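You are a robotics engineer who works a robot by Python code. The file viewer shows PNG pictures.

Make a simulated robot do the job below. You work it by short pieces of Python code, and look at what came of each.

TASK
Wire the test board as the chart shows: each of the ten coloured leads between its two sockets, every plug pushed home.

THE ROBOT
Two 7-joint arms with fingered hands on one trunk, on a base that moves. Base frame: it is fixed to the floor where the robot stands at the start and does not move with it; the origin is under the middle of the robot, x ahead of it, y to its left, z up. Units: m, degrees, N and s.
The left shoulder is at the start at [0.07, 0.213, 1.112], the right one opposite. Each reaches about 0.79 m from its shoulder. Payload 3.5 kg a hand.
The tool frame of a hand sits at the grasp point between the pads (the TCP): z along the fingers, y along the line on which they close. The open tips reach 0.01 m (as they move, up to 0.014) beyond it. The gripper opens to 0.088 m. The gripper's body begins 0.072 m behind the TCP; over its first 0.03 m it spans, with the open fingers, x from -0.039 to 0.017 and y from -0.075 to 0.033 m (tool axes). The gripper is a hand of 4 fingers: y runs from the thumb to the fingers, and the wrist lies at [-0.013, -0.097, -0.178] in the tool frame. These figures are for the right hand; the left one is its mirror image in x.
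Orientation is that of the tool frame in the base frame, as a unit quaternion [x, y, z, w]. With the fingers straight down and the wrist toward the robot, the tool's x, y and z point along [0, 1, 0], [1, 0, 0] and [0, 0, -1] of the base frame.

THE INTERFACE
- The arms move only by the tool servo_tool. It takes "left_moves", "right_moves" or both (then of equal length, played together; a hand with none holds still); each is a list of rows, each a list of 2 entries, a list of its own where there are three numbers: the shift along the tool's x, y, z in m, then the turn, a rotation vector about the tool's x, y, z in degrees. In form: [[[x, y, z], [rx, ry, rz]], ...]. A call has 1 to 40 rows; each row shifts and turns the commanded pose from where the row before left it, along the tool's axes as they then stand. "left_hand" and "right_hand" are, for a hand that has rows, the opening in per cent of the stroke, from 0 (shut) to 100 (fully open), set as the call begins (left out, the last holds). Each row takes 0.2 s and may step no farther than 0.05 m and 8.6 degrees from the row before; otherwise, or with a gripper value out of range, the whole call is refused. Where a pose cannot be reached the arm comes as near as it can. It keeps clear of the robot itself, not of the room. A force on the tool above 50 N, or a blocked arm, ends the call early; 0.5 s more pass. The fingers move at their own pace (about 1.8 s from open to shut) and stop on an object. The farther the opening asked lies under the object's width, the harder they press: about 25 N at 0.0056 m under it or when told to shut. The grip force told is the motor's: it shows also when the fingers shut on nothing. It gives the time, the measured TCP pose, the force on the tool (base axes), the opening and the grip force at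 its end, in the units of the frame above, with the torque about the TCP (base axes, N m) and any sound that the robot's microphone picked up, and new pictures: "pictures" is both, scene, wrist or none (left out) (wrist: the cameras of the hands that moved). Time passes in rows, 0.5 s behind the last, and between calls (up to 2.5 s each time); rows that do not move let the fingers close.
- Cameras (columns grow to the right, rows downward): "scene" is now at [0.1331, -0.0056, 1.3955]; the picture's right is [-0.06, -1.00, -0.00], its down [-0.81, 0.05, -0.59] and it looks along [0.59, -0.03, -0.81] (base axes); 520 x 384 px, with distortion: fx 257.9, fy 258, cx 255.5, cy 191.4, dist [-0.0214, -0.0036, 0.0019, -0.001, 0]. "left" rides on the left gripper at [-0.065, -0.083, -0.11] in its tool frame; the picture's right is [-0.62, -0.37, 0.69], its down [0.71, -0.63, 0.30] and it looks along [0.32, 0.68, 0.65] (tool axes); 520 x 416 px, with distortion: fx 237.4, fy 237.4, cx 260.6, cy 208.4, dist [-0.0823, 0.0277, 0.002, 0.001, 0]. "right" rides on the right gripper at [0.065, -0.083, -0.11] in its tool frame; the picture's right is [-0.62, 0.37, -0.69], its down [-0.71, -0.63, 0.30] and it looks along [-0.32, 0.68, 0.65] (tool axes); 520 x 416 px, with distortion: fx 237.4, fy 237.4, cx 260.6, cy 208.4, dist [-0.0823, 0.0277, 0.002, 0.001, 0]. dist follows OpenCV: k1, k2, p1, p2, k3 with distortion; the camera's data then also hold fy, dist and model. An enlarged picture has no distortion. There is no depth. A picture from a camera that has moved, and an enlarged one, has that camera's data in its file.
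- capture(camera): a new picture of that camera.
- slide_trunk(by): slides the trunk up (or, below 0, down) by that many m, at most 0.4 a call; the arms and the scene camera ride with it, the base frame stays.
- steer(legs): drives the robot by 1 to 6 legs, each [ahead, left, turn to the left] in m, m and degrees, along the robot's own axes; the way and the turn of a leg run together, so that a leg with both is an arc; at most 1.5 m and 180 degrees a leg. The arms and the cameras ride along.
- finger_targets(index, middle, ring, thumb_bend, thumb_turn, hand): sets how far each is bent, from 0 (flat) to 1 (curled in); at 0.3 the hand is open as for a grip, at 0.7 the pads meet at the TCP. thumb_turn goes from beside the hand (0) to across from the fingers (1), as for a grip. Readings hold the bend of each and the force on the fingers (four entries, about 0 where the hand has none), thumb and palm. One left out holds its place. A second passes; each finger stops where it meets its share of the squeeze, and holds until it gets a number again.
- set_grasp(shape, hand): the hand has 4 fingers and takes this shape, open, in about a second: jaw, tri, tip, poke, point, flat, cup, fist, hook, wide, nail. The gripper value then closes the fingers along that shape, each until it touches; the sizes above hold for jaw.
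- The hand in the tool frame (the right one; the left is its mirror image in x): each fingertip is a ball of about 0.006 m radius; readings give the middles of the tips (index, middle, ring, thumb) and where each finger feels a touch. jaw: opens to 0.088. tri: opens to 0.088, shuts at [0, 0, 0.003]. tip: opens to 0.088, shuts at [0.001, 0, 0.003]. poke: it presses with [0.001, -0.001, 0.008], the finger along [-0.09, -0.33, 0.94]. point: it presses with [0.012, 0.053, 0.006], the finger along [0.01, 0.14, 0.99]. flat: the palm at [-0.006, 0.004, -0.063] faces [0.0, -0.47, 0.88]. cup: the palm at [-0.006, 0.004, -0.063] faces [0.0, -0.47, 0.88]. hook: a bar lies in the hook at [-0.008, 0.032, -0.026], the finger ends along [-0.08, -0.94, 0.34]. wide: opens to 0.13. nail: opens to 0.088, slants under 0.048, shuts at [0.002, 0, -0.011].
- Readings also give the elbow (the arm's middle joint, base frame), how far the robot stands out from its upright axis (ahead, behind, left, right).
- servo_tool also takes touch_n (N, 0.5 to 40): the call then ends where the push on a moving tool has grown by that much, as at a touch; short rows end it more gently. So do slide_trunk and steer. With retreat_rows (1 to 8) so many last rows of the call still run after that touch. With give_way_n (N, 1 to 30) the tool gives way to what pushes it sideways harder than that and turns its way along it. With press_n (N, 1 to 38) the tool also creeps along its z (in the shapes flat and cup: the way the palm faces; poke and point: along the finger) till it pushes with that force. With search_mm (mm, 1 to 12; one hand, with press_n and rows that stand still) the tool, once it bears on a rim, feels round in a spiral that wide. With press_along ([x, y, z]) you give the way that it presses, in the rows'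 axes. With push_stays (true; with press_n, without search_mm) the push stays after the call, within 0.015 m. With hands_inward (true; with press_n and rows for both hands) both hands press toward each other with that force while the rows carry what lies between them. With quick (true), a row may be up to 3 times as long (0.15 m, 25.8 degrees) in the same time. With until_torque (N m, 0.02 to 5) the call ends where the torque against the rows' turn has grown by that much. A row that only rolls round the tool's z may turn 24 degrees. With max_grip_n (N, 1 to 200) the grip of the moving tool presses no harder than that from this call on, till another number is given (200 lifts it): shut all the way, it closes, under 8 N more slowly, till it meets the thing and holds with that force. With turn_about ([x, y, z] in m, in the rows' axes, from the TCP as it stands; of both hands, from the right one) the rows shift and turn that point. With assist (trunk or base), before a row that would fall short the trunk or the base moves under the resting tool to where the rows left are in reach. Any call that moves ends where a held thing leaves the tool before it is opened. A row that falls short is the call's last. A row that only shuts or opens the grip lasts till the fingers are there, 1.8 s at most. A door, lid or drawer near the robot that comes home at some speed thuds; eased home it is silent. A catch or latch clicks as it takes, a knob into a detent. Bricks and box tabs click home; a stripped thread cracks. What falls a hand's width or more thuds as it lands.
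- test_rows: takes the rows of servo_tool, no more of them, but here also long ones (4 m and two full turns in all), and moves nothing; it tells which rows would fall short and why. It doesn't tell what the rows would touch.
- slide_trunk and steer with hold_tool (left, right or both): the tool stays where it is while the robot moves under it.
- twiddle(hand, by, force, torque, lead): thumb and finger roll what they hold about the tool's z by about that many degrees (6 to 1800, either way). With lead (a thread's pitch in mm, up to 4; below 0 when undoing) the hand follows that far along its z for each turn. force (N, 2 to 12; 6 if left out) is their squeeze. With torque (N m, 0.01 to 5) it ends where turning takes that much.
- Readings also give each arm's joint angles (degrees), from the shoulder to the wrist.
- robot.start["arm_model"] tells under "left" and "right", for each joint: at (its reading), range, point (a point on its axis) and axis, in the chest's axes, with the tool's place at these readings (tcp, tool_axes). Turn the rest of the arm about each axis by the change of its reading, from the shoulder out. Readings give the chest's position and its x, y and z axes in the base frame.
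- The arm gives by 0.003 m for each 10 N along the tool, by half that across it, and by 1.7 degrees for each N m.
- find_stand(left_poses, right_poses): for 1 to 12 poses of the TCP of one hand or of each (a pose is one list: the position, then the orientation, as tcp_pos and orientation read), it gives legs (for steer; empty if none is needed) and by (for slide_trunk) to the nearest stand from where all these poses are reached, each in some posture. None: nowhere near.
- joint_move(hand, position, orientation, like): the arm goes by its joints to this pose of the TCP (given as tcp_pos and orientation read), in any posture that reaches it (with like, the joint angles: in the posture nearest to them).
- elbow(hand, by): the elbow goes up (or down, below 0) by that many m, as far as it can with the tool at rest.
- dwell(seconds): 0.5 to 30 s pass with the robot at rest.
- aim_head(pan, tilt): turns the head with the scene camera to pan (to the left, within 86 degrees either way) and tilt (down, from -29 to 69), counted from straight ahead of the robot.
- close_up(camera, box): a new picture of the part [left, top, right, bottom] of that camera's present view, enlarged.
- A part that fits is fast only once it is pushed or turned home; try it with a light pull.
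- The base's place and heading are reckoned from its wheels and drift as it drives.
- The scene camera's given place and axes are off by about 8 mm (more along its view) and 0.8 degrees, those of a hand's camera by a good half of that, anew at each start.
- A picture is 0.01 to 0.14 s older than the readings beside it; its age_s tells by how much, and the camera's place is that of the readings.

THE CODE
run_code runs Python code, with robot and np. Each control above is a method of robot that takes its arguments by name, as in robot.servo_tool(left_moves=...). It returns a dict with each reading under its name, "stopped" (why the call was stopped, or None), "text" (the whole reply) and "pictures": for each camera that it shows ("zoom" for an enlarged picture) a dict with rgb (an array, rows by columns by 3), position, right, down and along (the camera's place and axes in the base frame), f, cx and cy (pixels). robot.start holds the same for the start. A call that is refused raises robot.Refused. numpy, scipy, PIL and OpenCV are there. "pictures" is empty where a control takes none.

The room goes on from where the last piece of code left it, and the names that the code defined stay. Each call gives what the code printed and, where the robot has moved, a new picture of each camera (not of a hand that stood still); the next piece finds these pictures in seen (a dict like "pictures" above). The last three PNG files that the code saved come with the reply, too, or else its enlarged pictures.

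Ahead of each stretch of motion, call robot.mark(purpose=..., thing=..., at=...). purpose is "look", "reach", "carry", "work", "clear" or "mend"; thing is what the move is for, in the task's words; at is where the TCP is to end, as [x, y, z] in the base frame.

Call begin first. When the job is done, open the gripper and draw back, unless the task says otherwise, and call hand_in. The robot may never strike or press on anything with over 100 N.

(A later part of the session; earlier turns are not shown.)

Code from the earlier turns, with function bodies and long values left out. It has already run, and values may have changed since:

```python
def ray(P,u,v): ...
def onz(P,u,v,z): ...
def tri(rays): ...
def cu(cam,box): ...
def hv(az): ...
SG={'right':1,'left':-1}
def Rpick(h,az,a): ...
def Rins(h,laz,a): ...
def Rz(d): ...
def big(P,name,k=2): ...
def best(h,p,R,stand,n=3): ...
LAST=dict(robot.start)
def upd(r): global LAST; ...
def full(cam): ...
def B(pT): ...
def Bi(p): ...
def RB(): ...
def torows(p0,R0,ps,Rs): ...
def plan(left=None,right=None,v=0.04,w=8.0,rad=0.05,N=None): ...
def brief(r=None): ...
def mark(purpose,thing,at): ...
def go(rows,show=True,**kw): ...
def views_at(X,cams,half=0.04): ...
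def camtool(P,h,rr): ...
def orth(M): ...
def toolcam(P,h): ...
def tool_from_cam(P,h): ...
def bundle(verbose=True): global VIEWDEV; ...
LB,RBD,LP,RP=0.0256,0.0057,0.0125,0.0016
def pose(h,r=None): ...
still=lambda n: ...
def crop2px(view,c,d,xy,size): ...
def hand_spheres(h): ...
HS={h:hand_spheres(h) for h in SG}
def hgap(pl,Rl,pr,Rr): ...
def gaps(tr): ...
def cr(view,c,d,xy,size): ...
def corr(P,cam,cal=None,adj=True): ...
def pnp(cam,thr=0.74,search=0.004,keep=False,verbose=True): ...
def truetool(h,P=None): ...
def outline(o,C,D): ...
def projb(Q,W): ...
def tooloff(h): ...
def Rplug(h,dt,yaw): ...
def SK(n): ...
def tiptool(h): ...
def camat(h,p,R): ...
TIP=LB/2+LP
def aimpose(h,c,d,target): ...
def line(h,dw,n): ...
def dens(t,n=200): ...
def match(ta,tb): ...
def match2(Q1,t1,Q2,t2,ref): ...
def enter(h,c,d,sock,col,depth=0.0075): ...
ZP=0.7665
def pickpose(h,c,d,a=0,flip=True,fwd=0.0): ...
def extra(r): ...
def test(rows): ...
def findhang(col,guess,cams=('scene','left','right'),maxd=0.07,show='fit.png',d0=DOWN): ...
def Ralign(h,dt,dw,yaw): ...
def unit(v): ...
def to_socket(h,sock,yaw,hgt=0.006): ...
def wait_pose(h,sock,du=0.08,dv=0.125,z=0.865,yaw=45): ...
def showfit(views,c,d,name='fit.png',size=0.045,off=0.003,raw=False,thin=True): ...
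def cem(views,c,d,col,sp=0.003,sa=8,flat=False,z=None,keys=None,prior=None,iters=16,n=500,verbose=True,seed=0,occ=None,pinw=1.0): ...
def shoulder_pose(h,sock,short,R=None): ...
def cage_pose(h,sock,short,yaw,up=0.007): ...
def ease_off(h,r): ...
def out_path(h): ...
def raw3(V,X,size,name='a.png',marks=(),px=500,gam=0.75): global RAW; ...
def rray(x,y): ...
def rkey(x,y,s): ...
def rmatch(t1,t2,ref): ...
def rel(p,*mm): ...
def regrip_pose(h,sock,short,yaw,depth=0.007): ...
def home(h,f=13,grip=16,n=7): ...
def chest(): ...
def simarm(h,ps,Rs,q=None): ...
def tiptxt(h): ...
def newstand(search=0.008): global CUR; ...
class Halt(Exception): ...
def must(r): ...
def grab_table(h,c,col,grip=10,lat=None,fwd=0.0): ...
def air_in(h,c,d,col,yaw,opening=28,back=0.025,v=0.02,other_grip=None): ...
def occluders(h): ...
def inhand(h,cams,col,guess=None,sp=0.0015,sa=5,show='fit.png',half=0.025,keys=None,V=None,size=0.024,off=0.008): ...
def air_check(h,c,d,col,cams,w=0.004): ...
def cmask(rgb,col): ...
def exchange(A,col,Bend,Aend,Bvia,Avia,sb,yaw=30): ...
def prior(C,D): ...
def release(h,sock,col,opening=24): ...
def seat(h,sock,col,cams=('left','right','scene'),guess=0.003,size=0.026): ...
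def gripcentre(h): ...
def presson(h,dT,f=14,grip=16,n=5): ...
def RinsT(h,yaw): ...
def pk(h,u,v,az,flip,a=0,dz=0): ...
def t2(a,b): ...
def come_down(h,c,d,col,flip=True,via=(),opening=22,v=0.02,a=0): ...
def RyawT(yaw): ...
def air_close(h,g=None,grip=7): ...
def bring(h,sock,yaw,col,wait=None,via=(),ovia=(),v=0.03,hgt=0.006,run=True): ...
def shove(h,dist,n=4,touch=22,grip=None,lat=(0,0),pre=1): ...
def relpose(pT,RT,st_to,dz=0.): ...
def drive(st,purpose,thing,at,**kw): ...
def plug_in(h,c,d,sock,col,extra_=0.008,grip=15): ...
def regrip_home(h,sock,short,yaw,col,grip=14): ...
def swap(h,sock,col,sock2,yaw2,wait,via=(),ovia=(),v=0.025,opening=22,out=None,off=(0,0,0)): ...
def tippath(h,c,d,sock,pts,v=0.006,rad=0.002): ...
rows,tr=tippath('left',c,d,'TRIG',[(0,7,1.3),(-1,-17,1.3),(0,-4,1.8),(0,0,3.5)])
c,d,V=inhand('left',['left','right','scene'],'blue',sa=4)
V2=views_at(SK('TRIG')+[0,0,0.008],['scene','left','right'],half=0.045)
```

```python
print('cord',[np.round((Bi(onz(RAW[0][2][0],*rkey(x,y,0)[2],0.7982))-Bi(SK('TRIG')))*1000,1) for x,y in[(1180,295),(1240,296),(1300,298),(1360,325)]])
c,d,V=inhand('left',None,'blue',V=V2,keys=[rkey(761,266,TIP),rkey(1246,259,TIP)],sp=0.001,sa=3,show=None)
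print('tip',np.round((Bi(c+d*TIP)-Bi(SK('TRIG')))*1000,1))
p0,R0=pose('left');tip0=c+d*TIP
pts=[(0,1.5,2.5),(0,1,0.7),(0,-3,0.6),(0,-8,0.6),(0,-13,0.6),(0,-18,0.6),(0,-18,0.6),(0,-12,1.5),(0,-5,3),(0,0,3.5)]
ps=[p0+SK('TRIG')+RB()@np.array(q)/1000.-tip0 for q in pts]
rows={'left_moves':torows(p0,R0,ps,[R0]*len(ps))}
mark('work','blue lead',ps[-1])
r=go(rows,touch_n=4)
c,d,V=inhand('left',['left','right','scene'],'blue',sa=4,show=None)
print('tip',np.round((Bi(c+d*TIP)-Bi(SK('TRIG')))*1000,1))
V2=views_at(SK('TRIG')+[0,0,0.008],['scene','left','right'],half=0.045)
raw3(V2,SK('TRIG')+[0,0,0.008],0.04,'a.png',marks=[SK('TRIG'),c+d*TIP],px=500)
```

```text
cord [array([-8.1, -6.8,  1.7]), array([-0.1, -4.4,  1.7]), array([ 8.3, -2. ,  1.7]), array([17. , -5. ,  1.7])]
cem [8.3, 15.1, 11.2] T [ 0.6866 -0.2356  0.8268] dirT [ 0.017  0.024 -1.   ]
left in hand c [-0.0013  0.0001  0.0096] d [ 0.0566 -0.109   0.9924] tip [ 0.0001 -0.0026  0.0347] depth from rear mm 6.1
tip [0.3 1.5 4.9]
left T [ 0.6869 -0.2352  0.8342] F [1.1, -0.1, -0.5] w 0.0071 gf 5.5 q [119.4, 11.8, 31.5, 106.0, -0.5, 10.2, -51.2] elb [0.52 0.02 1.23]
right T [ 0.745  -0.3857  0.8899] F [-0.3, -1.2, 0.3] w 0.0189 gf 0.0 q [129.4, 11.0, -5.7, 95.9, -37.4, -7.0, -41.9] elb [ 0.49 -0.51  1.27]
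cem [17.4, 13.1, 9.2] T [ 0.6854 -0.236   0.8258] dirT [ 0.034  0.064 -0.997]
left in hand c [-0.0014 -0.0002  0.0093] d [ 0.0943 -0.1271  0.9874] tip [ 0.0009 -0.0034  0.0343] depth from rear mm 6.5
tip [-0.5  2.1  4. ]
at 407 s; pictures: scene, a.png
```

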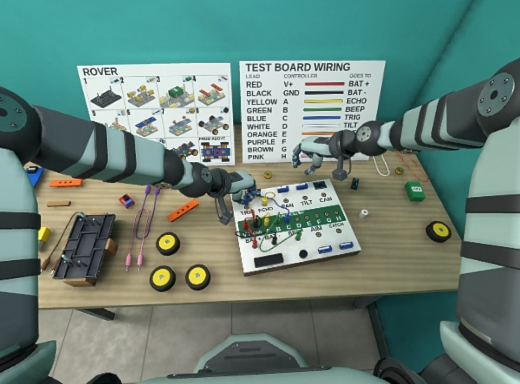

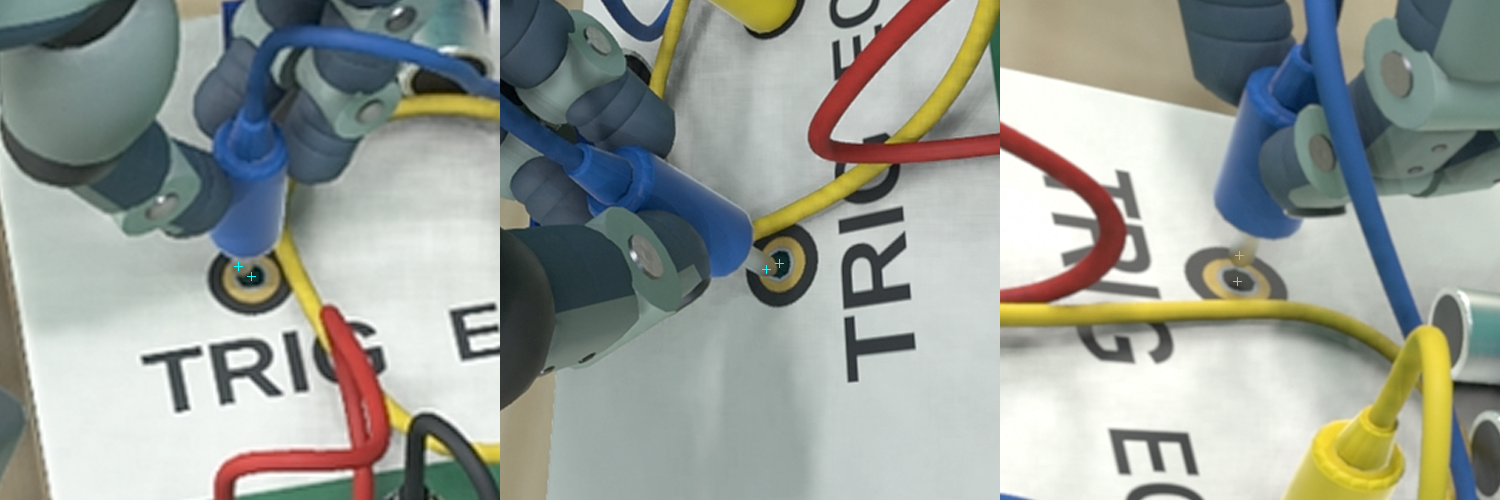

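```python
print('cord',[np.round((Bi(onz(RAW[0][2][0],*rkey(x,y,0)[2],0.7982))-Bi(SK('TRIG')))*1000,1) for x,y in[(1180,312),(1240,310),(1280,310),(1320,316)]])
print('cord',[np.round((Bi(onz(RAW[0][1][0],*rkey(x,y,0)[2],0.7982))-Bi(SK('TRIG')))*1000,1) for x,y in[(760,226),(780,218),(800,210)]])
raw3(V2,c+d*TIP,0.012,'a.png',marks=[SK('TRIG'),c+d*TIP],px=500,gam=1.0)
```

```text
cord [array([ -8.2, -10.2,   1.7]), array([-0.3, -7.3,  1.7]), array([ 5.3, -5.5,  1.7]), array([11.1, -5. ,  1.7])]
cord [array([ 3.4, -5.9,  1.7]), array([-0.5, -7.1,  1.7]), array([-4.3, -8.3,  1.7])]
at 407 s; pictures: a.png
```

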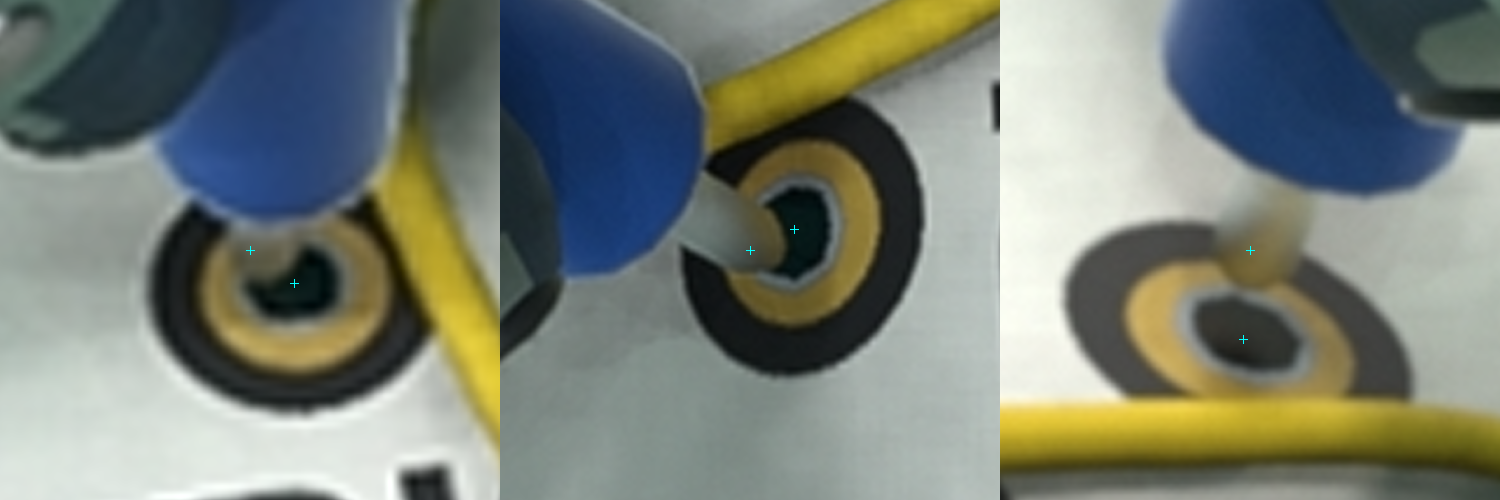

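```python
c,d,V=inhand('left',None,'blue',V=V2,keys=[rkey(264,272,TIP),rkey(771,250,TIP),rkey(1252,277,TIP)],sp=0.001,sa=3,show=None)
def firm(h,sock,col,grip=14,comp=0.0012,cams=('left','right','scene')):
    p,R=pose(h);y=R[:,1].copy();y[2]=0
    r=go({h+'_moves':line(h,-unit(y)*comp,2)+still(1)},show=False,max_grip_n=grip)
    print('firm',tiptxt(h),r[h+'_finger forces'],'F',np.round(RB().T@np.array(r[h+'_mean force'] if r.get(h+'_mean force') else r[h+'_contact_force']),1))
    c,d,V=seat(h,sock,col,cams=cams,guess=0.006)
    return c,d
sunk,pg=enter('left',c,d,'TRIG','blue')
if sunk>0.004: c,d=firm('left','TRIG','blue')
```

```text
cem [9.6, 15.4, 8.0] T [ 0.6867 -0.2362  0.8242] dirT [-0.008  0.055 -0.998]
left in hand c [-0.0005  0.0007  0.0109] d [ 0.0562 -0.1472  0.9875] tip [ 0.0009 -0.0031  0.0359] depth from rear mm 4.9
rows 6 tip depth mm 4.6 F [0.4, 0.0, 2.3]
firm [[-6.8, 10.9, 4.0], [6.3, 2.2, 1.6], [-1.6, -6.5, 2.1]] [9.4, 4.1, 0.0, 0.0, 7.8, 0.1] F [ 0.4 -0.   2.8]
cem [13.7, 16.2, 6.4] T [ 0.6856 -0.2369  0.817 ] dirT [ 0.051  0.03  -0.998]
short mm 7.7 lean deg 3.4
at 410 s; pictures: scene, left, fit.png
```

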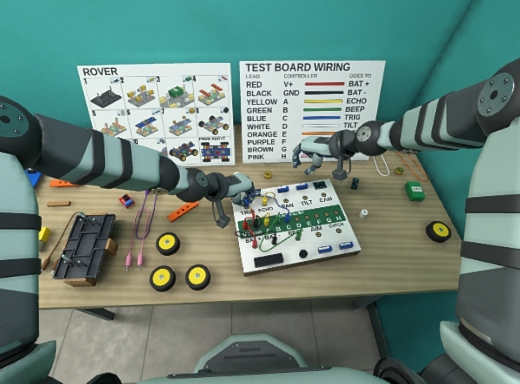

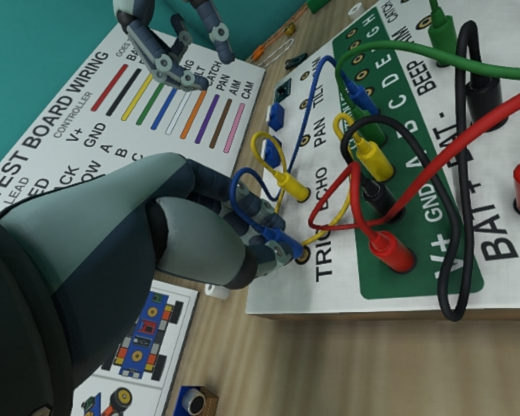

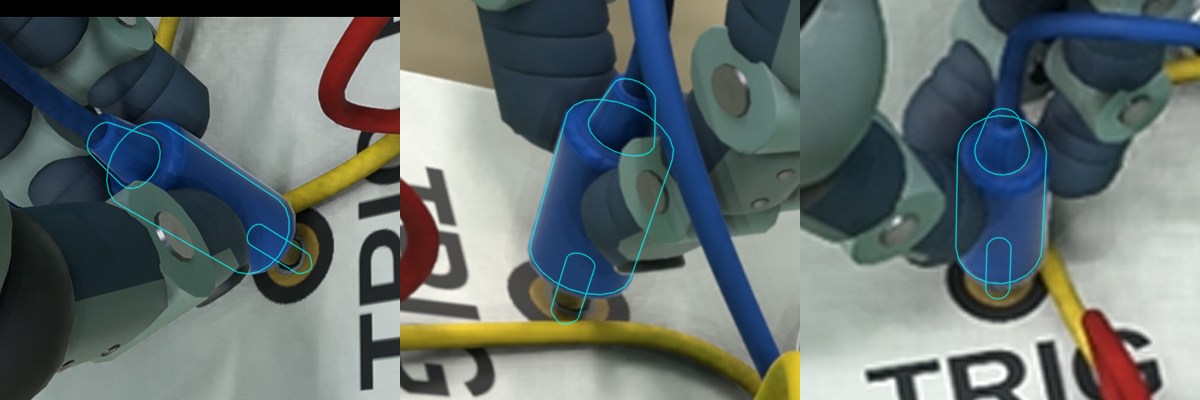

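```python
def shove(h,dist,n=5,touch=22,grip=None,lat=(0,0),pre=0,lat0=(0,0)):
    p0,R=pose(h);kw={} if grip is None else {'max_grip_n':grip}
    rr=still(pre)
    if np.linalg.norm(lat0)>0: rr=rr+line(h,RB()@np.array([lat0[0],lat0[1],-0.001]),1);dist-=0.001
    r=go({h+'_moves':rr+line(h,RB()@np.array([lat[0],lat[1],-dist]),n)},show=False,touch_n=touch,**kw)
    print('moved',np.round(RB().T@(pose(h)[0]-p0)*1000,1),'F',np.round(RB().T@np.array(r[h+'_contact_force']),1),tiptxt(h),r[h+'_finger forces'])
    return 'snap' in r['text']
def finish(h,c,d,sock,col,extra_=0.008):
    dT=RB().T@d;short=(c+d*LB/2)[2]-SK(sock)[2]
    x=RB().T@pose(h)[1][:,0]*SG[h]
    mark('work',col+' lead',pose(h)[0]-[0,0,short])
    ok=shove(h,short+extra_,lat0=dT[:2]*0.026,lat=-x[:2]*0.0012);print('snap',ok);return ok
ok=finish('left',c,d,'TRIG','blue')
```

```text
>> heard: snap
moved [  2.1   1.4 -10.7] F [-0.8  1.7 12.5] [[-5.6, 10.9, 4.5], [7.6, 1.7, 1.1], [0.2, -6.4, 1.8]] [12.9, 4.8, 0.0, 0.0, 13.9, 0.0]
snap True
at 412 s; pictures: scene, left
```

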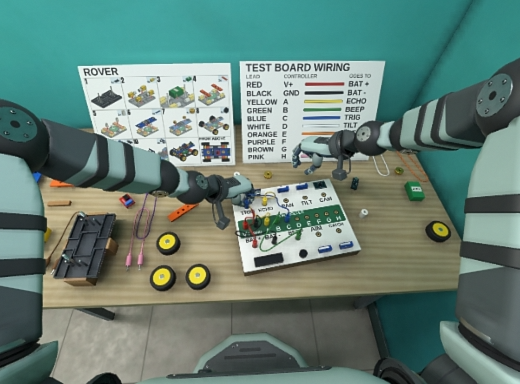

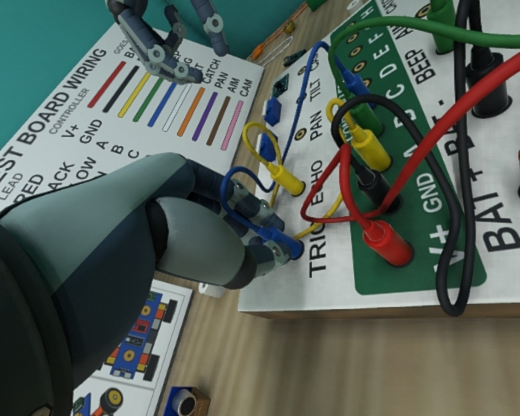

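```python
for k in('HS','HSP','HANDS'):
    if k in globals(): print(k,globals()[k])
P2=cu('scene',[350,110,450,200]);big(P2,'a.png');Q2=corr(P2,'scene')
P3=cu('left',[200,0,360,110]);big(P3,'b.png');Q3=corr(P3,'left')
```

```text
HS {'right': array([[ 0.003 ,  0.009 ,  0.002 ,  0.01  ],
       [ 0.    , -0.011 ,  0.002 ,  0.01  ],
       [ 0.    ,  0.022 , -0.02  ,  0.017 ],
       [ 0.    , -0.026 , -0.02  ,  0.013 ],
       [-0.018 ,  0.018 , -0.03  ,  0.018 ],
       [ 0.    , -0.028 , -0.05  ,  0.019 ],
       [-0.008 ,  0.012 , -0.055 ,  0.028 ],
       [-0.011 , -0.015 , -0.08  ,  0.031 ],
       [-0.0126, -0.045 , -0.11  ,  0.04  ],
       [-0.0126, -0.064 , -0.134 ,  0.042 ],
       [-0.0126, -0.097 , -0.178 ,  0.045 ],
       [ 0.069 , -0.092 , -0.118 ,  0.02  ],
       [ 0.045 , -0.083 , -0.125 ,  0.014 ]]), 'left': array([[-0.003 ,  0.009 ,  0.002 ,  0.01  ],
       [-0.    , -0.011 ,  0.002 ,  0.01  ],
       [-0.    ,  0.022 , -0.02  ,  0.017 ],
       [-0.    , -0.026 , -0.02  ,  0.013 ],
       [ 0.018 ,  0.018 , -0.03  ,  0.018 ],
       [-0.    , -0.028 , -0.05  ,  0.019 ],
       [ 0.008 ,  0.012 , -0.055 ,  0.028 ],
       [ 0.011 , -0.015 , -0.08  ,  0.031 ],
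       [ 0.0126, -0.045 , -0.11  ,  0.04  ],
       [ 0.0126, -0.064 , -0.134 ,  0.042 ],
       [ 0.0126, -0.097 , -0.178 ,  0.045 ],
       [-0.069 , -0.092 , -0.118 ,  0.02  ],
       [-0.045 , -0.083 , -0.125 ,  0.014 ]])}
at 412 s; pictures: a.png, b.png
```

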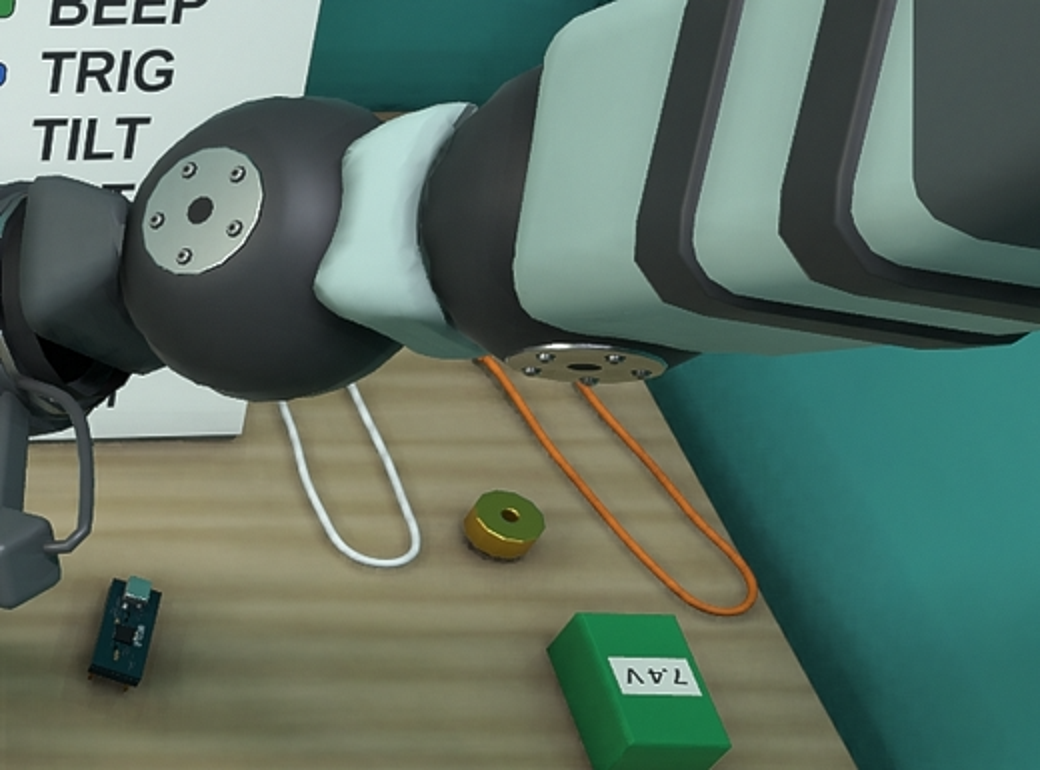

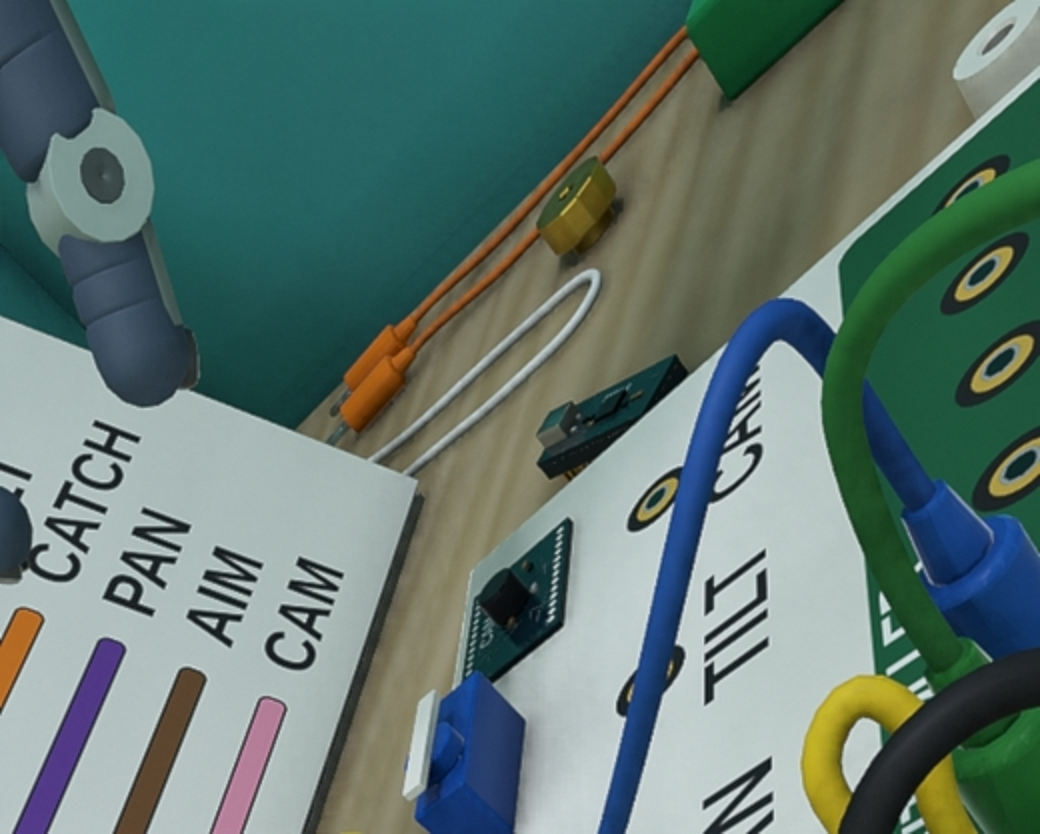

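```python
def t2(a,b):
    X,e=tri([ray(Q2,a[0]/2,a[1]/2),ray(Q3,b[0]/2,b[1]/2)]);return np.round(Bi(X),3),np.round(np.array(e)*1000,1)
print('chart BR',t2((241,433),(416,480)));print('white apex',t2((388,565),(595,274)));print('brass top',t2((510,514),(565,192)));print('box foot BL',t2((548,650),(728,99)))
for nm,q in dict(wL=(283,405),wR=(352,388),wL2=(310,490),wR2=(405,495),apex=(388,565),orapex=(730,612),edge=(760,595),edge2=(850,755)).items(): print(nm,np.round(Bi(onz(Q2,q[0]/2,q[1]/2,0.762)),3))
for z in(0.78,0.79,0.80): print('box top BL',z,np.round(Bi(onz(Q2,578/2,614/2,z)),3))
X,e=tri([ray(Q2,320/2,0),ray(Q3,190/2,388/2)]);print(Bi(X),e)
# chart edge: intersect scene rays with chart plane
n_=np.array([-0.266,0,0.147]);n_/=np.linalg.norm(n_);p_=np.array([0.873,0,0.7605])
for Q_,q in((Q2,(320,0)),(Q2,(306,90)),(Q2,(241,433)),(Q3,(190,388)),(Q3,(416,480))):
    o,dv=ray(Q_,q[0]/2,q[1]/2);o=Bi(o);dv=RB().T@dv;s=((p_-o)@n_)/(dv@n_);print(np.round(o+s*dv,3))
```

```text
chart BR (array([ 0.873, -0.647,  0.767]), array([0.1, 0.1]))
white apex (array([ 0.805, -0.684,  0.766]), array([0.2, 0.2]))
brass top (array([ 0.82 , -0.732,  0.776]), array([0.1, 0.1]))
box foot BL (array([ 0.766, -0.733,  0.762]), array([0.3, 0.3]))
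wL [ 0.891 -0.672  0.762]
wR [ 0.899 -0.704  0.762]
wL2 [ 0.846 -0.669  0.762]
wR2 [ 0.842 -0.706  0.762]
apex [ 0.808 -0.687  0.762]
orapex [ 0.781 -0.809  0.762]
edge [ 0.789 -0.824  0.762]
edge2 [ 0.716 -0.824  0.762]
box top BL 0.78 [ 0.769 -0.736  0.78 ]
box top BL 0.79 [ 0.762 -0.728  0.79 ]
box top BL 0.8 [ 0.754 -0.72   0.8  ]
[ 0.984  -0.6988  0.8446] [np.float64(0.03756746923445369), np.float64(0.037567469234453726)]
[ 0.955 -0.648  0.909]
[ 0.94  -0.649  0.881]
[ 0.875 -0.649  0.764]
[ 0.913 -0.652  0.833]
[ 0.876 -0.652  0.766]
at 412 s; pictures: none, as the robot has not moved
```

```python
def clear(h,pT,RT):
    S_=HS[h][:,:3]@RT.T+pT;r=HS[h][:,3]
    sdir=unit([0.147,0,0.266]);o=np.array([0.873,0,0.7605]);s=np.clip((S_-o)@sdir,0,0.304)
    cp=o+s[:,None]*sdir;cp[:,1]=np.clip(S_[:,1],-0.649,0.22)
    return dict(chart=round(float((np.linalg.norm(S_-cp,axis=1)-r).min()),3),wall=round(float((S_[:,1]+0.847-r).min()),3),table=round(float((S_[2:,2]-0.7605-r[2:]).min()),3))
print(np.round(Rpick('right',0,35),2),np.round(Rpick('right',180,-35),2))
def pk2(h,u,v,az,flip,a,dz=0):
    R=Rpick(h,az+(180 if flip else 0),a);return np.array([u,v,ZP+dz+0.001])-R@np.array([0,0,0.003]),R
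for dev in(0,10,15,20):
    for a in(30,35,40):
        p_,R_=pk2('right',0.954,-0.707,dev,True,-a);print(dev,a,np.round(R_[:,1],2),np.round(R_[:,2],2),clear('right',p_,R_))
for dev in(0,10):
    for a in(25,35):
        p_,R_=pk2('right',0.927,-0.761,11+dev,True,-a);print('or',dev,a,clear('right',p_,R_))
K={'w':('right',)+pk2('right',0.954,-0.707,15,True,-38),'o':('right',)+pk2('right',0.927,-0.761,16,True,-35),
   'wup':('right',)+pk2('right',0.88,-0.70,30,True,-30,0.33),
   'Dl':('left',np.array([0.644,-0.37,0.82]),RinsT('left',-15)),'TILTr':('right',np.array([0.711,-0.402,0.82]),RinsT('right',30)),
   'El':('left',np.array([0.648,-0.3975,0.82]),RinsT('left',-15)),'CATCHr':('right',np.array([0.605,-0.4745,0.82]),RinsT('right',20)),
   'upR':('right',np.array([0.62,-0.42,1.175]),RinsT('right',86)),'upL':('left',np.array([0.66,-0.37,1.125]),RinsT('left',-30))}
for st in [(0.18,-0.233,0,1.11),(0.22,-0.25,0,1.11),(0.25,-0.25,0,1.11),(0.28,-0.25,0,1.11),(0.22,-0.28,10,1.11),(0.25,-0.28,10,1.11),(0.25,-0.25,0,1.03),(0.22,-0.25,0,1.03)]:
    print(st,{k:round(float(best(v[0],v[1],v[2],st,4))) for k,v in K.items()})
```

```text
[[-0.82  0.    0.57]
 [ 0.    1.    0.  ]
 [-0.57  0.   -0.82]] [[ 0.82 -0.    0.57]
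 [-0.   -1.   -0.  ]
 [ 0.57  0.   -0.82]]
0 30 [-0. -1.  0.] [ 0.5  -0.   -0.87] {'chart': -0.019, 'wall': 0.1, 'table': 0.009}
0 35 [-0. -1.  0.] [ 0.57 -0.   -0.82] {'chart': -0.009, 'wall': 0.1, 'table': 0.006}
0 40 [-0. -1.  0.] [ 0.64 -0.   -0.77] {'chart': 0.001, 'wall': 0.1, 'table': 0.003}
10 30 [ 0.17 -0.98  0.  ] [ 0.49  0.09 -0.87] {'chart': -0.006, 'wall': 0.094, 'table': 0.009}
10 35 [ 0.17 -0.98  0.  ] [ 0.56  0.1  -0.82] {'chart': 0.005, 'wall': 0.093, 'table': 0.006}
10 40 [ 0.17 -0.98  0.  ] [ 0.63  0.11 -0.77] {'chart': 0.014, 'wall': 0.093, 'table': 0.003}
15 30 [ 0.26 -0.97  0.  ] [ 0.48  0.13 -0.87] {'chart': 0.001, 'wall': 0.091, 'table': 0.009}
15 35 [ 0.26 -0.97  0.  ] [ 0.55  0.15 -0.82] {'chart': 0.011, 'wall': 0.09, 'table': 0.006}
15 40 [ 0.26 -0.97  0.  ] [ 0.62  0.17 -0.77] {'chart': 0.021, 'wall': 0.089, 'table': 0.003}
20 30 [ 0.34 -0.94  0.  ] [ 0.47  0.17 -0.87] {'chart': 0.008, 'wall': 0.088, 'table': 0.009}
20 35 [ 0.34 -0.94 -0.  ] [ 0.54  0.2  -0.82] {'chart': 0.018, 'wall': 0.087, 'table': 0.006}
20 40 [ 0.34 -0.94  0.  ] [ 0.6   0.22 -0.77] {'chart': 0.026, 'wall': 0.086, 'table': 0.003}
or 0 25 {'chart': 0.015, 'wall': 0.04, 'table': 0.011}
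or 0 35 {'chart': 0.035, 'wall': 0.039, 'table': 0.006}
or 10 25 {'chart': 0.028, 'wall': 0.035, 'table': 0.011}
or 10 35 {'chart': 0.05, 'wall': 0.033, 'table': 0.006}
(0.18, -0.233, 0, 1.11) {'w': -1, 'o': -1, 'wup': 40, 'Dl': 13, 'TILTr': 37, 'El': 12, 'CATCHr': 16, 'upR': 11, 'upL': 21}
(0.22, -0.25, 0, 1.11) {'w': -1, 'o': 9, 'wup': 31, 'Dl': 24, 'TILTr': 27, 'El': 19, 'CATCHr': 6, 'upR': 4, 'upL': 26}
(0.25, -0.25, 0, 1.11) {'w': 41, 'o': 43, 'wup': 27, 'Dl': 9, 'TILTr': 21, 'El': 20, 'CATCHr': -1, 'upR': 3, 'upL': 24}
(0.28, -0.25, 0, 1.11) {'w': 44, 'o': 54, 'wup': 23, 'Dl': 16, 'TILTr': 15, 'El': 17, 'CATCHr': -1, 'upR': 4, 'upL': 23}
(0.22, -0.28, 10, 1.11) {'w': 48, 'o': 49, 'wup': 26, 'Dl': 10, 'TILTr': 21, 'El': 4, 'CATCHr': -1, 'upR': 3, 'upL': 22}
(0.25, -0.28, 10, 1.11) {'w': 57, 'o': 61, 'wup': 22, 'Dl': 8, 'TILTr': 14, 'El': 4, 'CATCHr': -1, 'upR': -1, 'upL': 23}
(0.25, -0.25, 0, 1.03) {'w': 49, 'o': 49, 'wup': 25, 'Dl': 11, 'TILTr': 17, 'El': 7, 'CATCHr': -1, 'upR': 3, 'upL': 18}
(0.22, -0.25, 0, 1.03) {'w': 39, 'o': 41, 'wup': 30, 'Dl': 13, 'TILTr': 23, 'El': 13, 'CATCHr': -1, 'upR': 6, 'upL': 20}
at 412 s; pictures: none, as the robot has not moved
```

```python
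release('left','TRIG','blue')
ST_R=(0.248,-0.25,0)
Rw_=Rpick('right',180+18,-37)
pr,Rr=relpose([0.86,-0.70,0.875],Rw_,ST_R)
psb,Rsb=relpose([0.67,-0.30,0.935],Rins('left',60,76),ST_R)
print(Bi(pr),Bi(psb))
p,R=pose('left')
rows,tr=plan(left=[(p+[0,0,0.03],R),(p+[0,0,0.09]+RB()@np.array([0,0.02,0]),R),(psb,Rsb)],right=[(B([0.76,-0.55,0.92]),RyawT(-25)),(pr,Rr)],v=0.03,rad=0.04)
rows['left_moves']=still(2)+rows['left_moves'];rows['right_moves']=rows['right_moves']+still(2)
print(len(rows['left_moves']),gaps(tr).min(),min(clear('right',Bi(a),RB().T@b)['chart'] for a,b in zip(*tr['right'])));assert test(rows) and gaps(tr).min()>0.02
mark('reach','white lead',pr)
must(go(rows,left_hand=18))
```

```text
eased F [-1.0, 0.2, 2.6]
[ 0.7966 -0.6856  0.875 ] [ 0.607  -0.2854  0.935 ]
22 0.11999458777045048 0.115
TEST: every row is in reach
left T [ 0.6066 -0.2865  0.933 ] F [0.8, 0.4, 0.2] w 0.0147 gf 0.1 q [137.5, 8.1, 45.9, 121.0, 18.2, 9.1, -6.6] elb [ 0.47 -0.    1.31]
right T [ 0.7972 -0.6847  0.8771] F [0.8, -0.4, -0.4] w 0.0189 gf 0.0 q [127.0, 25.2, -6.3, 92.1, 13.7, 19.9, 54.2] elb [ 0.48 -0.58  1.25]
at 417 s; pictures: scene, right, left
```

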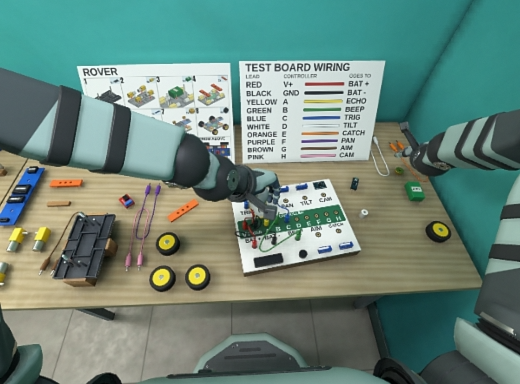

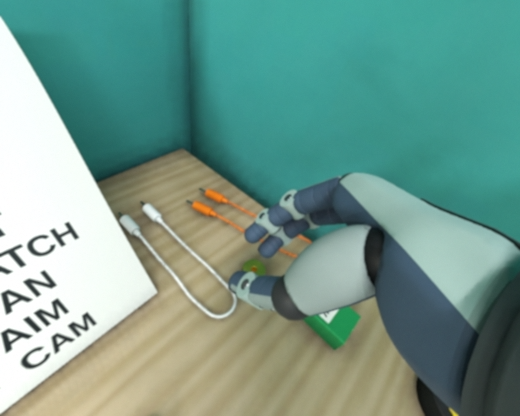

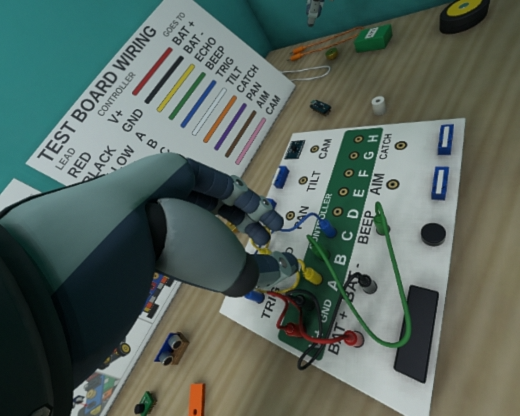

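```python
must(drive(ST_R,'reach','white lead',B([0.86,-0.70,0.875])));brief()
newstand(0.01)
WP=[]
for c0 in([0.96,-0.705,ZP],[0.96,-0.675,ZP]):
    V=views_at(B(c0),['right','scene'],half=0.04)
    c,d=cem(V[:1],B(c0),RB()@hv(0),'white',sp=0.005,sa=6,flat=True,z=ZP);WP.append((c,d,V))
showfit(WP[0][2],WP[0][0],WP[0][1],size=0.05)
```

```text
leg [ 0.065 -0.018 -0.101]
None [0.3029, -0.1709, 15.9] [0.637, 0.265, 0.305, 0.506]
left T [ 0.6707 -0.3075  0.9342] F [0.9, -0.8, 0.2] w 0.0147 gf 0.0 q [137.6, 8.1, 45.9, 121.1, 18.3, 9.1, -6.6] elb [ 0.53 -0.02  1.32]
right T [ 0.8618 -0.7048  0.8766] F [-0.5, -0.9, 0.2] w 0.0189 gf 0.0 q [127.2, 25.3, -6.5, 92.2, 13.6, 19.9, 54.1] elb [ 0.54 -0.59  1.25]
stand 5 10 sockets, shift mm [-0.9  0.3] -> [-6.23  2.87  0.54] rms 0.02
stand 5 10 sockets, shift mm [-0.  -0.1] -> [-6.27  2.83  0.54] rms 0.02
cem [27.9] T [ 0.9675 -0.704   0.7665] dirT [ 1.    -0.006  0.   ]
cem [23.9] T [ 0.9678 -0.6739  0.7665] dirT [ 1.    -0.004  0.   ]
at 419 s; pictures: scene, right, left, fit.png
```

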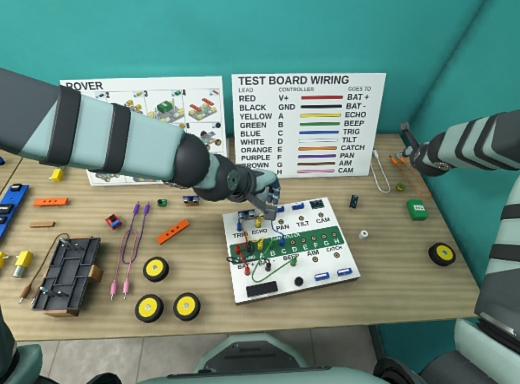

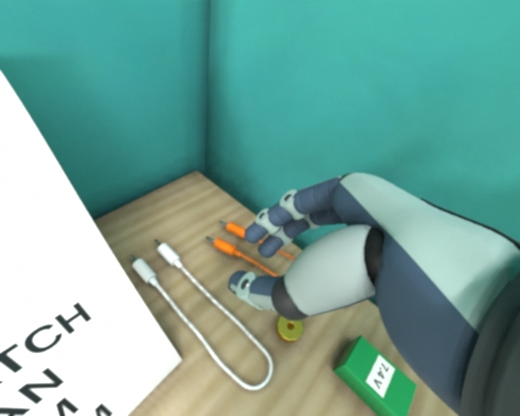

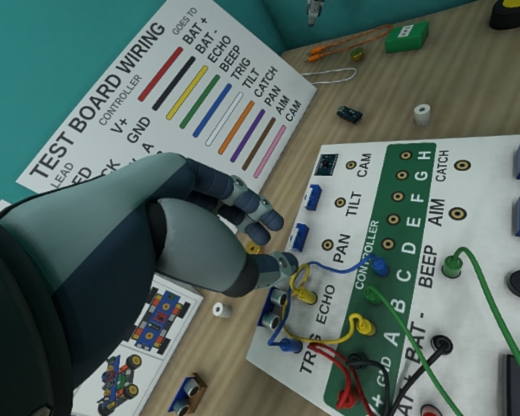

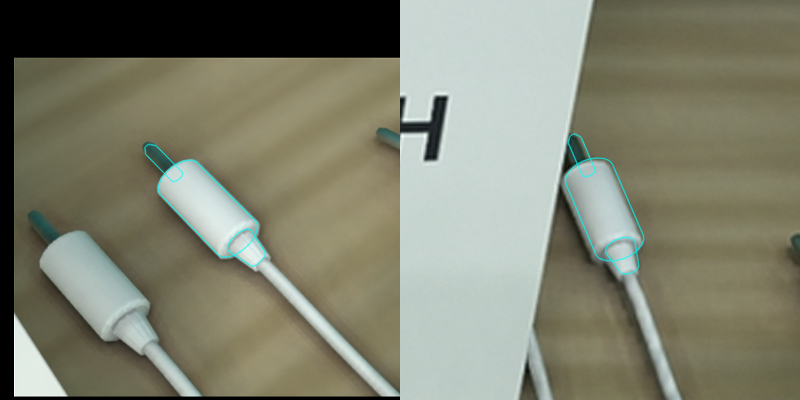

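```python
c,d=WP[0][:2]
for dev in(18,22,26):
    for a in(37,40,43):
        p_,R_=pk2('right',0.966,-0.704,dev,True,-a);print(dev,a,clear('right',p_,R_),round(float(best('right',p_,R_,(0.25,-0.25,0,1.11),3))))
print(Bi(np.array(LAST['chest position'])))
Q_=corr(full('right'),'right');print('chart corner',Bi(onz(Q_,181,360,0.766)))
```

```text
18 37 {'chart': 0.008, 'wall': 0.091, 'table': 0.005} 35
18 40 {'chart': 0.014, 'wall': 0.09, 'table': 0.003} 37
18 43 {'chart': 0.017, 'wall': 0.09, 'table': 0.001} 39
22 37 {'chart': 0.013, 'wall': 0.088, 'table': 0.005} 35
22 40 {'chart': 0.019, 'wall': 0.088, 'table': 0.003} 37
22 43 {'chart': 0.022, 'wall': 0.087, 'table': 0.001} 38
26 37 {'chart': 0.018, 'wall': 0.086, 'table': 0.005} 33
26 40 {'chart': 0.023, 'wall': 0.085, 'table': 0.003} 35
26 43 {'chart': 0.028, 'wall': 0.084, 'table': 0.001} 36
[ 0.2523 -0.2543  1.1084]
chart corner [ 0.8744 -0.6482  0.766 ]
at 419 s; pictures: none, as the robot has not moved
```

```python
def come_down(h,c,d,col,flip=True,via=(),opening=22,v=0.02,a=0,dev=0,back=(0,0,0.025),touch=None,cams=None):
    if LAST[h+'_shape']!='tip': upd(robot.set_grasp(shape='tip',hand=h))
    pg,Rg=pickpose(h,c,Rz(dev)@d,a=a,flip=flip);tg=pg+[0,0,0.014]-tooloff(h)*0.7
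    rows,tr=plan(**{h:list(via)+[(tg+RB()@np.array(back),Rg),(tg,Rg)]},v=v,rad=0.02,N=8);assert test(rows)
    print('clear',{k:min(clear(h,Bi(a_),RB().T@b_)[k] for a_,b_ in zip(*tr[h])) for k in('chart','wall','table')})
    mark('reach',col+' lead',pg)
    kw={h+'_hand':opening}
    if touch: kw['touch_n']=touch
    must(go(rows,**kw))
    V=views_at(c,cams or [h,'scene'],half=0.028)
    c2,d2=cem(V[:1],c,d,col,sp=0.002,sa=3,flat=True,z=ZP,occ=occluders(h));showfit(V,c2,d2,size=0.03)
    p,R=truetool(h);print('shift mm',np.round(RB().T@(c2-c)*1000,1),'in tool',np.round(R.T@(c2-p)*1000,1),np.round(R.T@d2,2),tiptxt(h))
    return c2,d2
c,d=come_down('right',c,d,'white',a=-39,dev=23,back=(-0.02,-0.008,0.022))
```

```text
TEST: every row is in reach
clear {'chart': 0.023, 'wall': 0.081, 'table': 0.017}
left T [ 0.672  -0.3079  0.934 ] F [-0.3, 0.6, -0.3] w 0.0147 gf 0.0 q [137.6, 8.1, 45.9, 121.1, 18.3, 9.1, -6.6] elb [ 0.53 -0.02  1.32]
right T [ 0.9661 -0.7045  0.7855] F [0.1, 0.2, -0.2] w 0.019 gf 0.0 q [93.1, 22.1, 2.6, 45.3, 6.4, 4.4, 54.1] elb [ 0.59 -0.58  1.09]
cem [20.9] T [ 0.967  -0.7053  0.7665] dirT [1.    0.007 0.   ]
shift mm [-0.5 -1.3  0. ] in tool [-11.    0.5  16. ] [0.72 0.38 0.58] [[1.5, 14.6, 2.4], [0.2, -15.8, 3.1]]
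at 423 s; pictures: scene, right, fit.png
```

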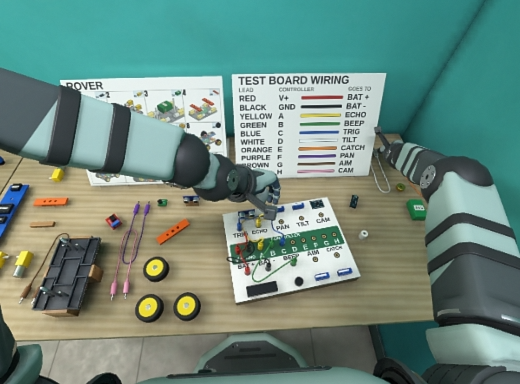

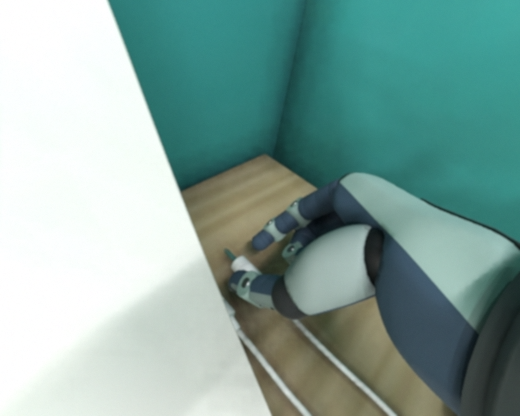

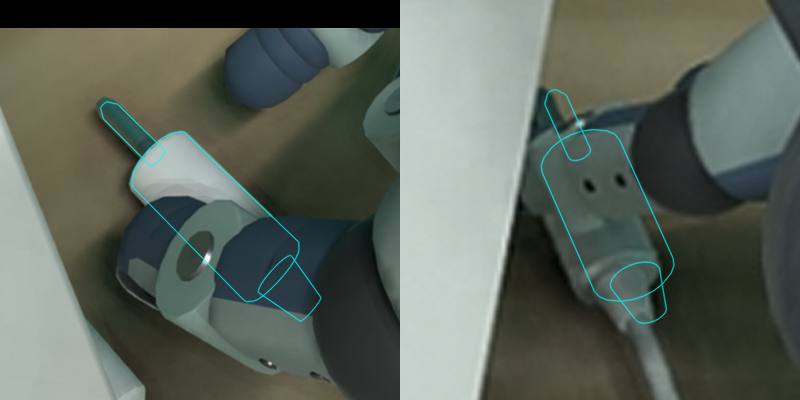

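```python
grab_table('right',c,'white')
```

```text
down F [0.6, -1.1, 3.3] [0.1, 0.0, 0.1, 0.1, 2.6, 0.1] ball z 0.7673
shut w 0.0093 F [0.1, -0.1, 4.1] [1.8, 0.1, 0.0, 0.1, 2.6, 0.1] [[0.7, 10.7, 4.0], [1.1, -12.2, 3.1]]
at 426 s; pictures: scene, right
```

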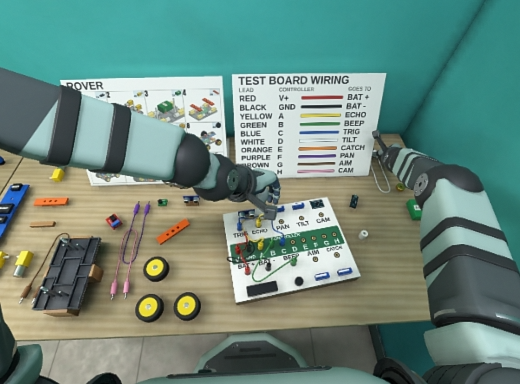

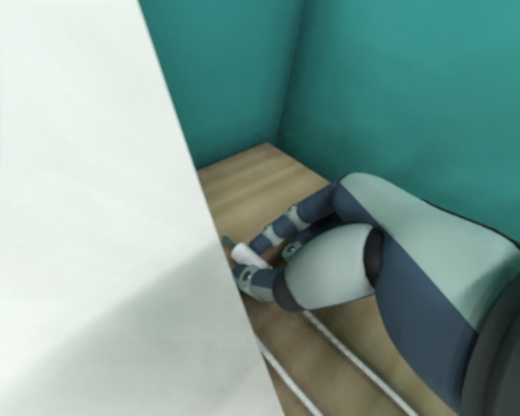

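```python
p,R=pose('right')
def Rtilt(h,yaw,a): return RB()@Rpick(h,yaw-90,a)   # yaw = azimuth of tool y
print(np.round(RB().T@Rtilt('right',-67,-39),2),np.round(RB().T@R,2))
A_=B([0.635,-0.395,1.185]);RA=Rtilt('right',75,-18)
rows,tr=plan(right=[(p+[0,0,0.03],R),(B([0.945,-0.712,0.95]),R),(B([0.90,-0.70,1.12]),Rtilt('right',-55,-32)),(B([0.77,-0.55,1.185]),Rtilt('right',5,-22)),(A_,RA)],v=0.04,rad=0.06)
rows['right_moves']=still(1)+rows['right_moves']
print(len(rows['right_moves']),gaps(tr).min(),{k:min(clear('right',Bi(a_),RB().T@b_)[k] for a_,b_ in zip(*tr['right'])) for k in('chart','wall')});print(test(rows))
o=simarm('right',*tr['right']);print(o)
```

```text
[[ 0.72  0.39  0.58]
 [ 0.3  -0.92  0.25]
 [ 0.63  0.   -0.78]] [[ 0.72  0.39  0.58]
 [ 0.3  -0.92  0.24]
 [ 0.63 -0.   -0.78]]
29 0.1309293901160304 {'chart': 0.02, 'wall': 0.082}
TEST: every row is in reach
True
[(array([89.9956, 21.6751,  3.2614, 41.2683,  6.2913,  2.9359, 54.5458]), array([ 0.5931, -0.5745,  1.0795]), np.float64(4.7090653754591205e-05)), (array([94.5631, 22.0735,  2.4741, 46.0127,  6.748 ,  3.5113, 53.8135]), array([ 0.5937, -0.5768,  1.1014]), np.float64(1.7917933044668747e-05)), (array([101.9292,  22.8393,   1.0689,  53.3614,   7.3778,   4.1945,  52.5518]), array([ 0.5906, -0.5811,  1.1363]), np.float64(5.524229905028382e-05)), (array([109.8474,  23.5002,  -0.5689,  60.0394,   8.1705,   3.7766,  51.1426]), array([ 0.5825, -0.585 ,  1.173 ]), np.float64(5.237778691730524e-05)), (array([116.9985,  23.8283,  -2.1439,  64.8603,   8.988 ,   2.1985,  49.7758]), array([ 0.5715, -0.5872,  1.205 ]), np.float64(3.454312566464414e-05)), (array([123.7949,  23.8634,  -3.8907,  68.5633,   9.3515,  -0.4584,  47.7912]), array([ 0.558 , -0.5881,  1.2341]), np.float64(3.039614436001202e-05)), (array([130.2553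,  23.6172,  -5.7779,  71.2536,   9.1863,  -4.2165,  45.0558]), array([ 0.5424, -0.5878,  1.2604]), np.float64(2.989885603433088e-05)), (array([136.2516,  23.1077,  -7.6832,  72.8392,   8.5876,  -9.0843,  41.7059]), array([ 0.5257, -0.5862,  1.2836]), np.float64(3.0667500433999e-05)), (array([141.483 ,  22.3743,  -9.3648,  73.0401,   7.9542, -14.8415,  38.4255]), array([ 0.5095, -0.5835,  1.3027]), np.float64(2.977029073734822e-05)), (array([146.6172,  21.7045, -10.9461,  73.2513,   6.4218, -20.6869,  34.3196]), array([ 0.4918, -0.581 ,  1.32  ]), np.float64(3.192206379680865e-05)), (array([152.1081,  21.5894, -12.34  ,  75.7251,   2.9387, -24.8727,  28.4445]), array([ 0.4706, -0.581 ,  1.3357]), np.float64(3.5149177638573446e-05)), (array([156.2982,  21.9422, -13.2083,  79.2271,  -0.9429, -26.9185,  22.7947]), array([ 0.4532, -0.583 ,  1.3455]), np.float64(2.1807132921083865e-05)), (array([159.8076,  22.257 , -13.8176,  82.0383,  -4.6681, -29.478 ,  17.4793]), array([ 0.4381, -0.5847,  1.3526]), np.float64(1.6996675100539275e-05)), (array([162.787 ,  22.4692, -14.1351,  84.0766,  -8.1887, -32.7657,  12.5901]), array([ 0.425 , -0.5858,  1.358 ]), np.float64(1.39590300776151e-05)), (array([165.2825,  22.5946, -14.1041,  85.4885, -11.5238, -36.6   ,   8.1902]), array([ 0.414 , -0.5863,  1.3622]), np.float64(1.173860966249843e-05)), (array([167.    ,  21.7654, -15.075 ,  86.225 , -17.0444, -40.6341,   5.6611]), array([ 0.4066, -0.5828,  1.3665]), np.float64(3.2484278451742325e-05)), (array([166.8265,  18.1604, -20.3139,  85.7689, -30.8569, -43.4014,   8.2766]), array([ 0.408 , -0.5679,  1.3722]), np.float64(2.4766780818490617e-05)), (array([167.    ,  17.0435, -21.7729,  85.6313, -39.2433, -46.0226,   7.9005]), array([ 0.4074, -0.5632,  1.3742]), np.float64(1.089743309069521e-05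)), (array([166.8856,  16.4691, -22.4106,  85.6681, -46.7733, -48.0407,   7.0819]), array([ 0.408 , -0.5607,  1.3749]), np.float64(5.607330767650376e-06)), (array([167.    ,  16.8616, -21.2406,  86.2135, -51.5023, -50.3149,   4.8458]), array([ 0.4076, -0.5621,  1.3746]), np.float64(6.74535605474069e-05)), (array([166.8848,  17.1395, -19.6763,  86.6501, -56.0677, -52.6046,   2.9701]), array([ 0.4083, -0.5627,  1.3741]), np.float64(6.282110941868693e-06)), (array([166.7479,  17.6469, -17.1426,  87.1699, -59.4856, -55.2334,   0.9479]), array([ 0.4092, -0.564 ,  1.3733]), np.float64(7.203685276959378e-06)), (array([166.3734,  18.0223, -14.192 ,  87.6169, -62.774 , -57.8548,  -0.6864]), array([ 0.4113, -0.5645,  1.3724]), np.float64(7.461821514823548e-06)), (array([165.7689,  18.2524, -10.8134,  88.0042, -65.934 , -60.4349,  -1.9464]), array([ 0.4144, -0.564 ,  1.3715]), np.float64(8.01793994214278e-06)), (array([164.9359,  18.3259,  -6.9947,  88.3298, -68.9651, -62.9537,  -2.8428]), array([ 0.4187, -0.5626,  1.3704]), np.float64(8.960000135914692e-06)), (array([164.0624,  18.2607,  -3.4642,  88.5419, -71.3912, -65.0025,  -3.3147]), array([ 0.423 , -0.5606,  1.3694]), np.float64(7.193257731028964e-06)), (array([163.4564,  18.1645,  -1.1877,  88.6357, -72.8023, -66.2124,  -3.4769]), array([ 0.4259, -0.5591,  1.3688]), np.float64(3.504651659155405e-06)), (array([163.2498,  18.1197,  -0.4179,  88.6697, -73.2652, -66.6057,  -3.5238]), array([ 0.4269, -0.5585,  1.3686]), np.float64(4.7875689005803093e-05))]
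at 426 s; pictures: scene
```

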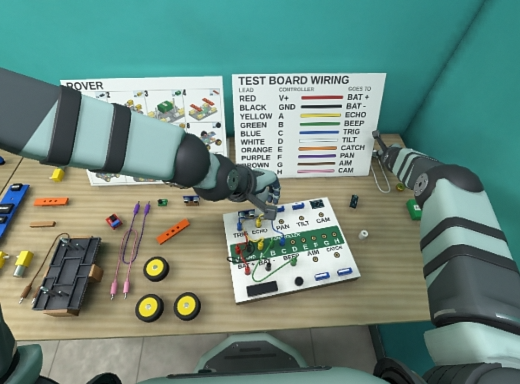

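```python
mark('carry','white lead',A_)
must(go(rows));print(tiptxt('right'),LAST['right_finger forces'],LAST['stands out'])
```

```text
left T [ 0.672  -0.3077  0.934 ] F [0.1, -0.2, -1.0] w 0.0147 gf 0.1 q [137.5, 8.0, 45.9, 120.8, 18.2, 8.9, -6.7] elb [ 0.53 -0.02  1.32]
right T [ 0.6346 -0.3948  1.1827] F [-0.7, -1.2, 0.3] w 0.0085 gf 4.1 q [165.9, 21.3, 3.3, 92.9, -61.2, -68.5, -11.4] elb [ 0.41 -0.57  1.37]
[[-0.7, 9.9, 3.2], [1.2, -10.3, 2.6]] [3.2, 0.0, 0.0, 0.0, 3.3, 0.0] [0.478, 0.265, 0.305, 0.38]
at 433 s; pictures: scene, right
```

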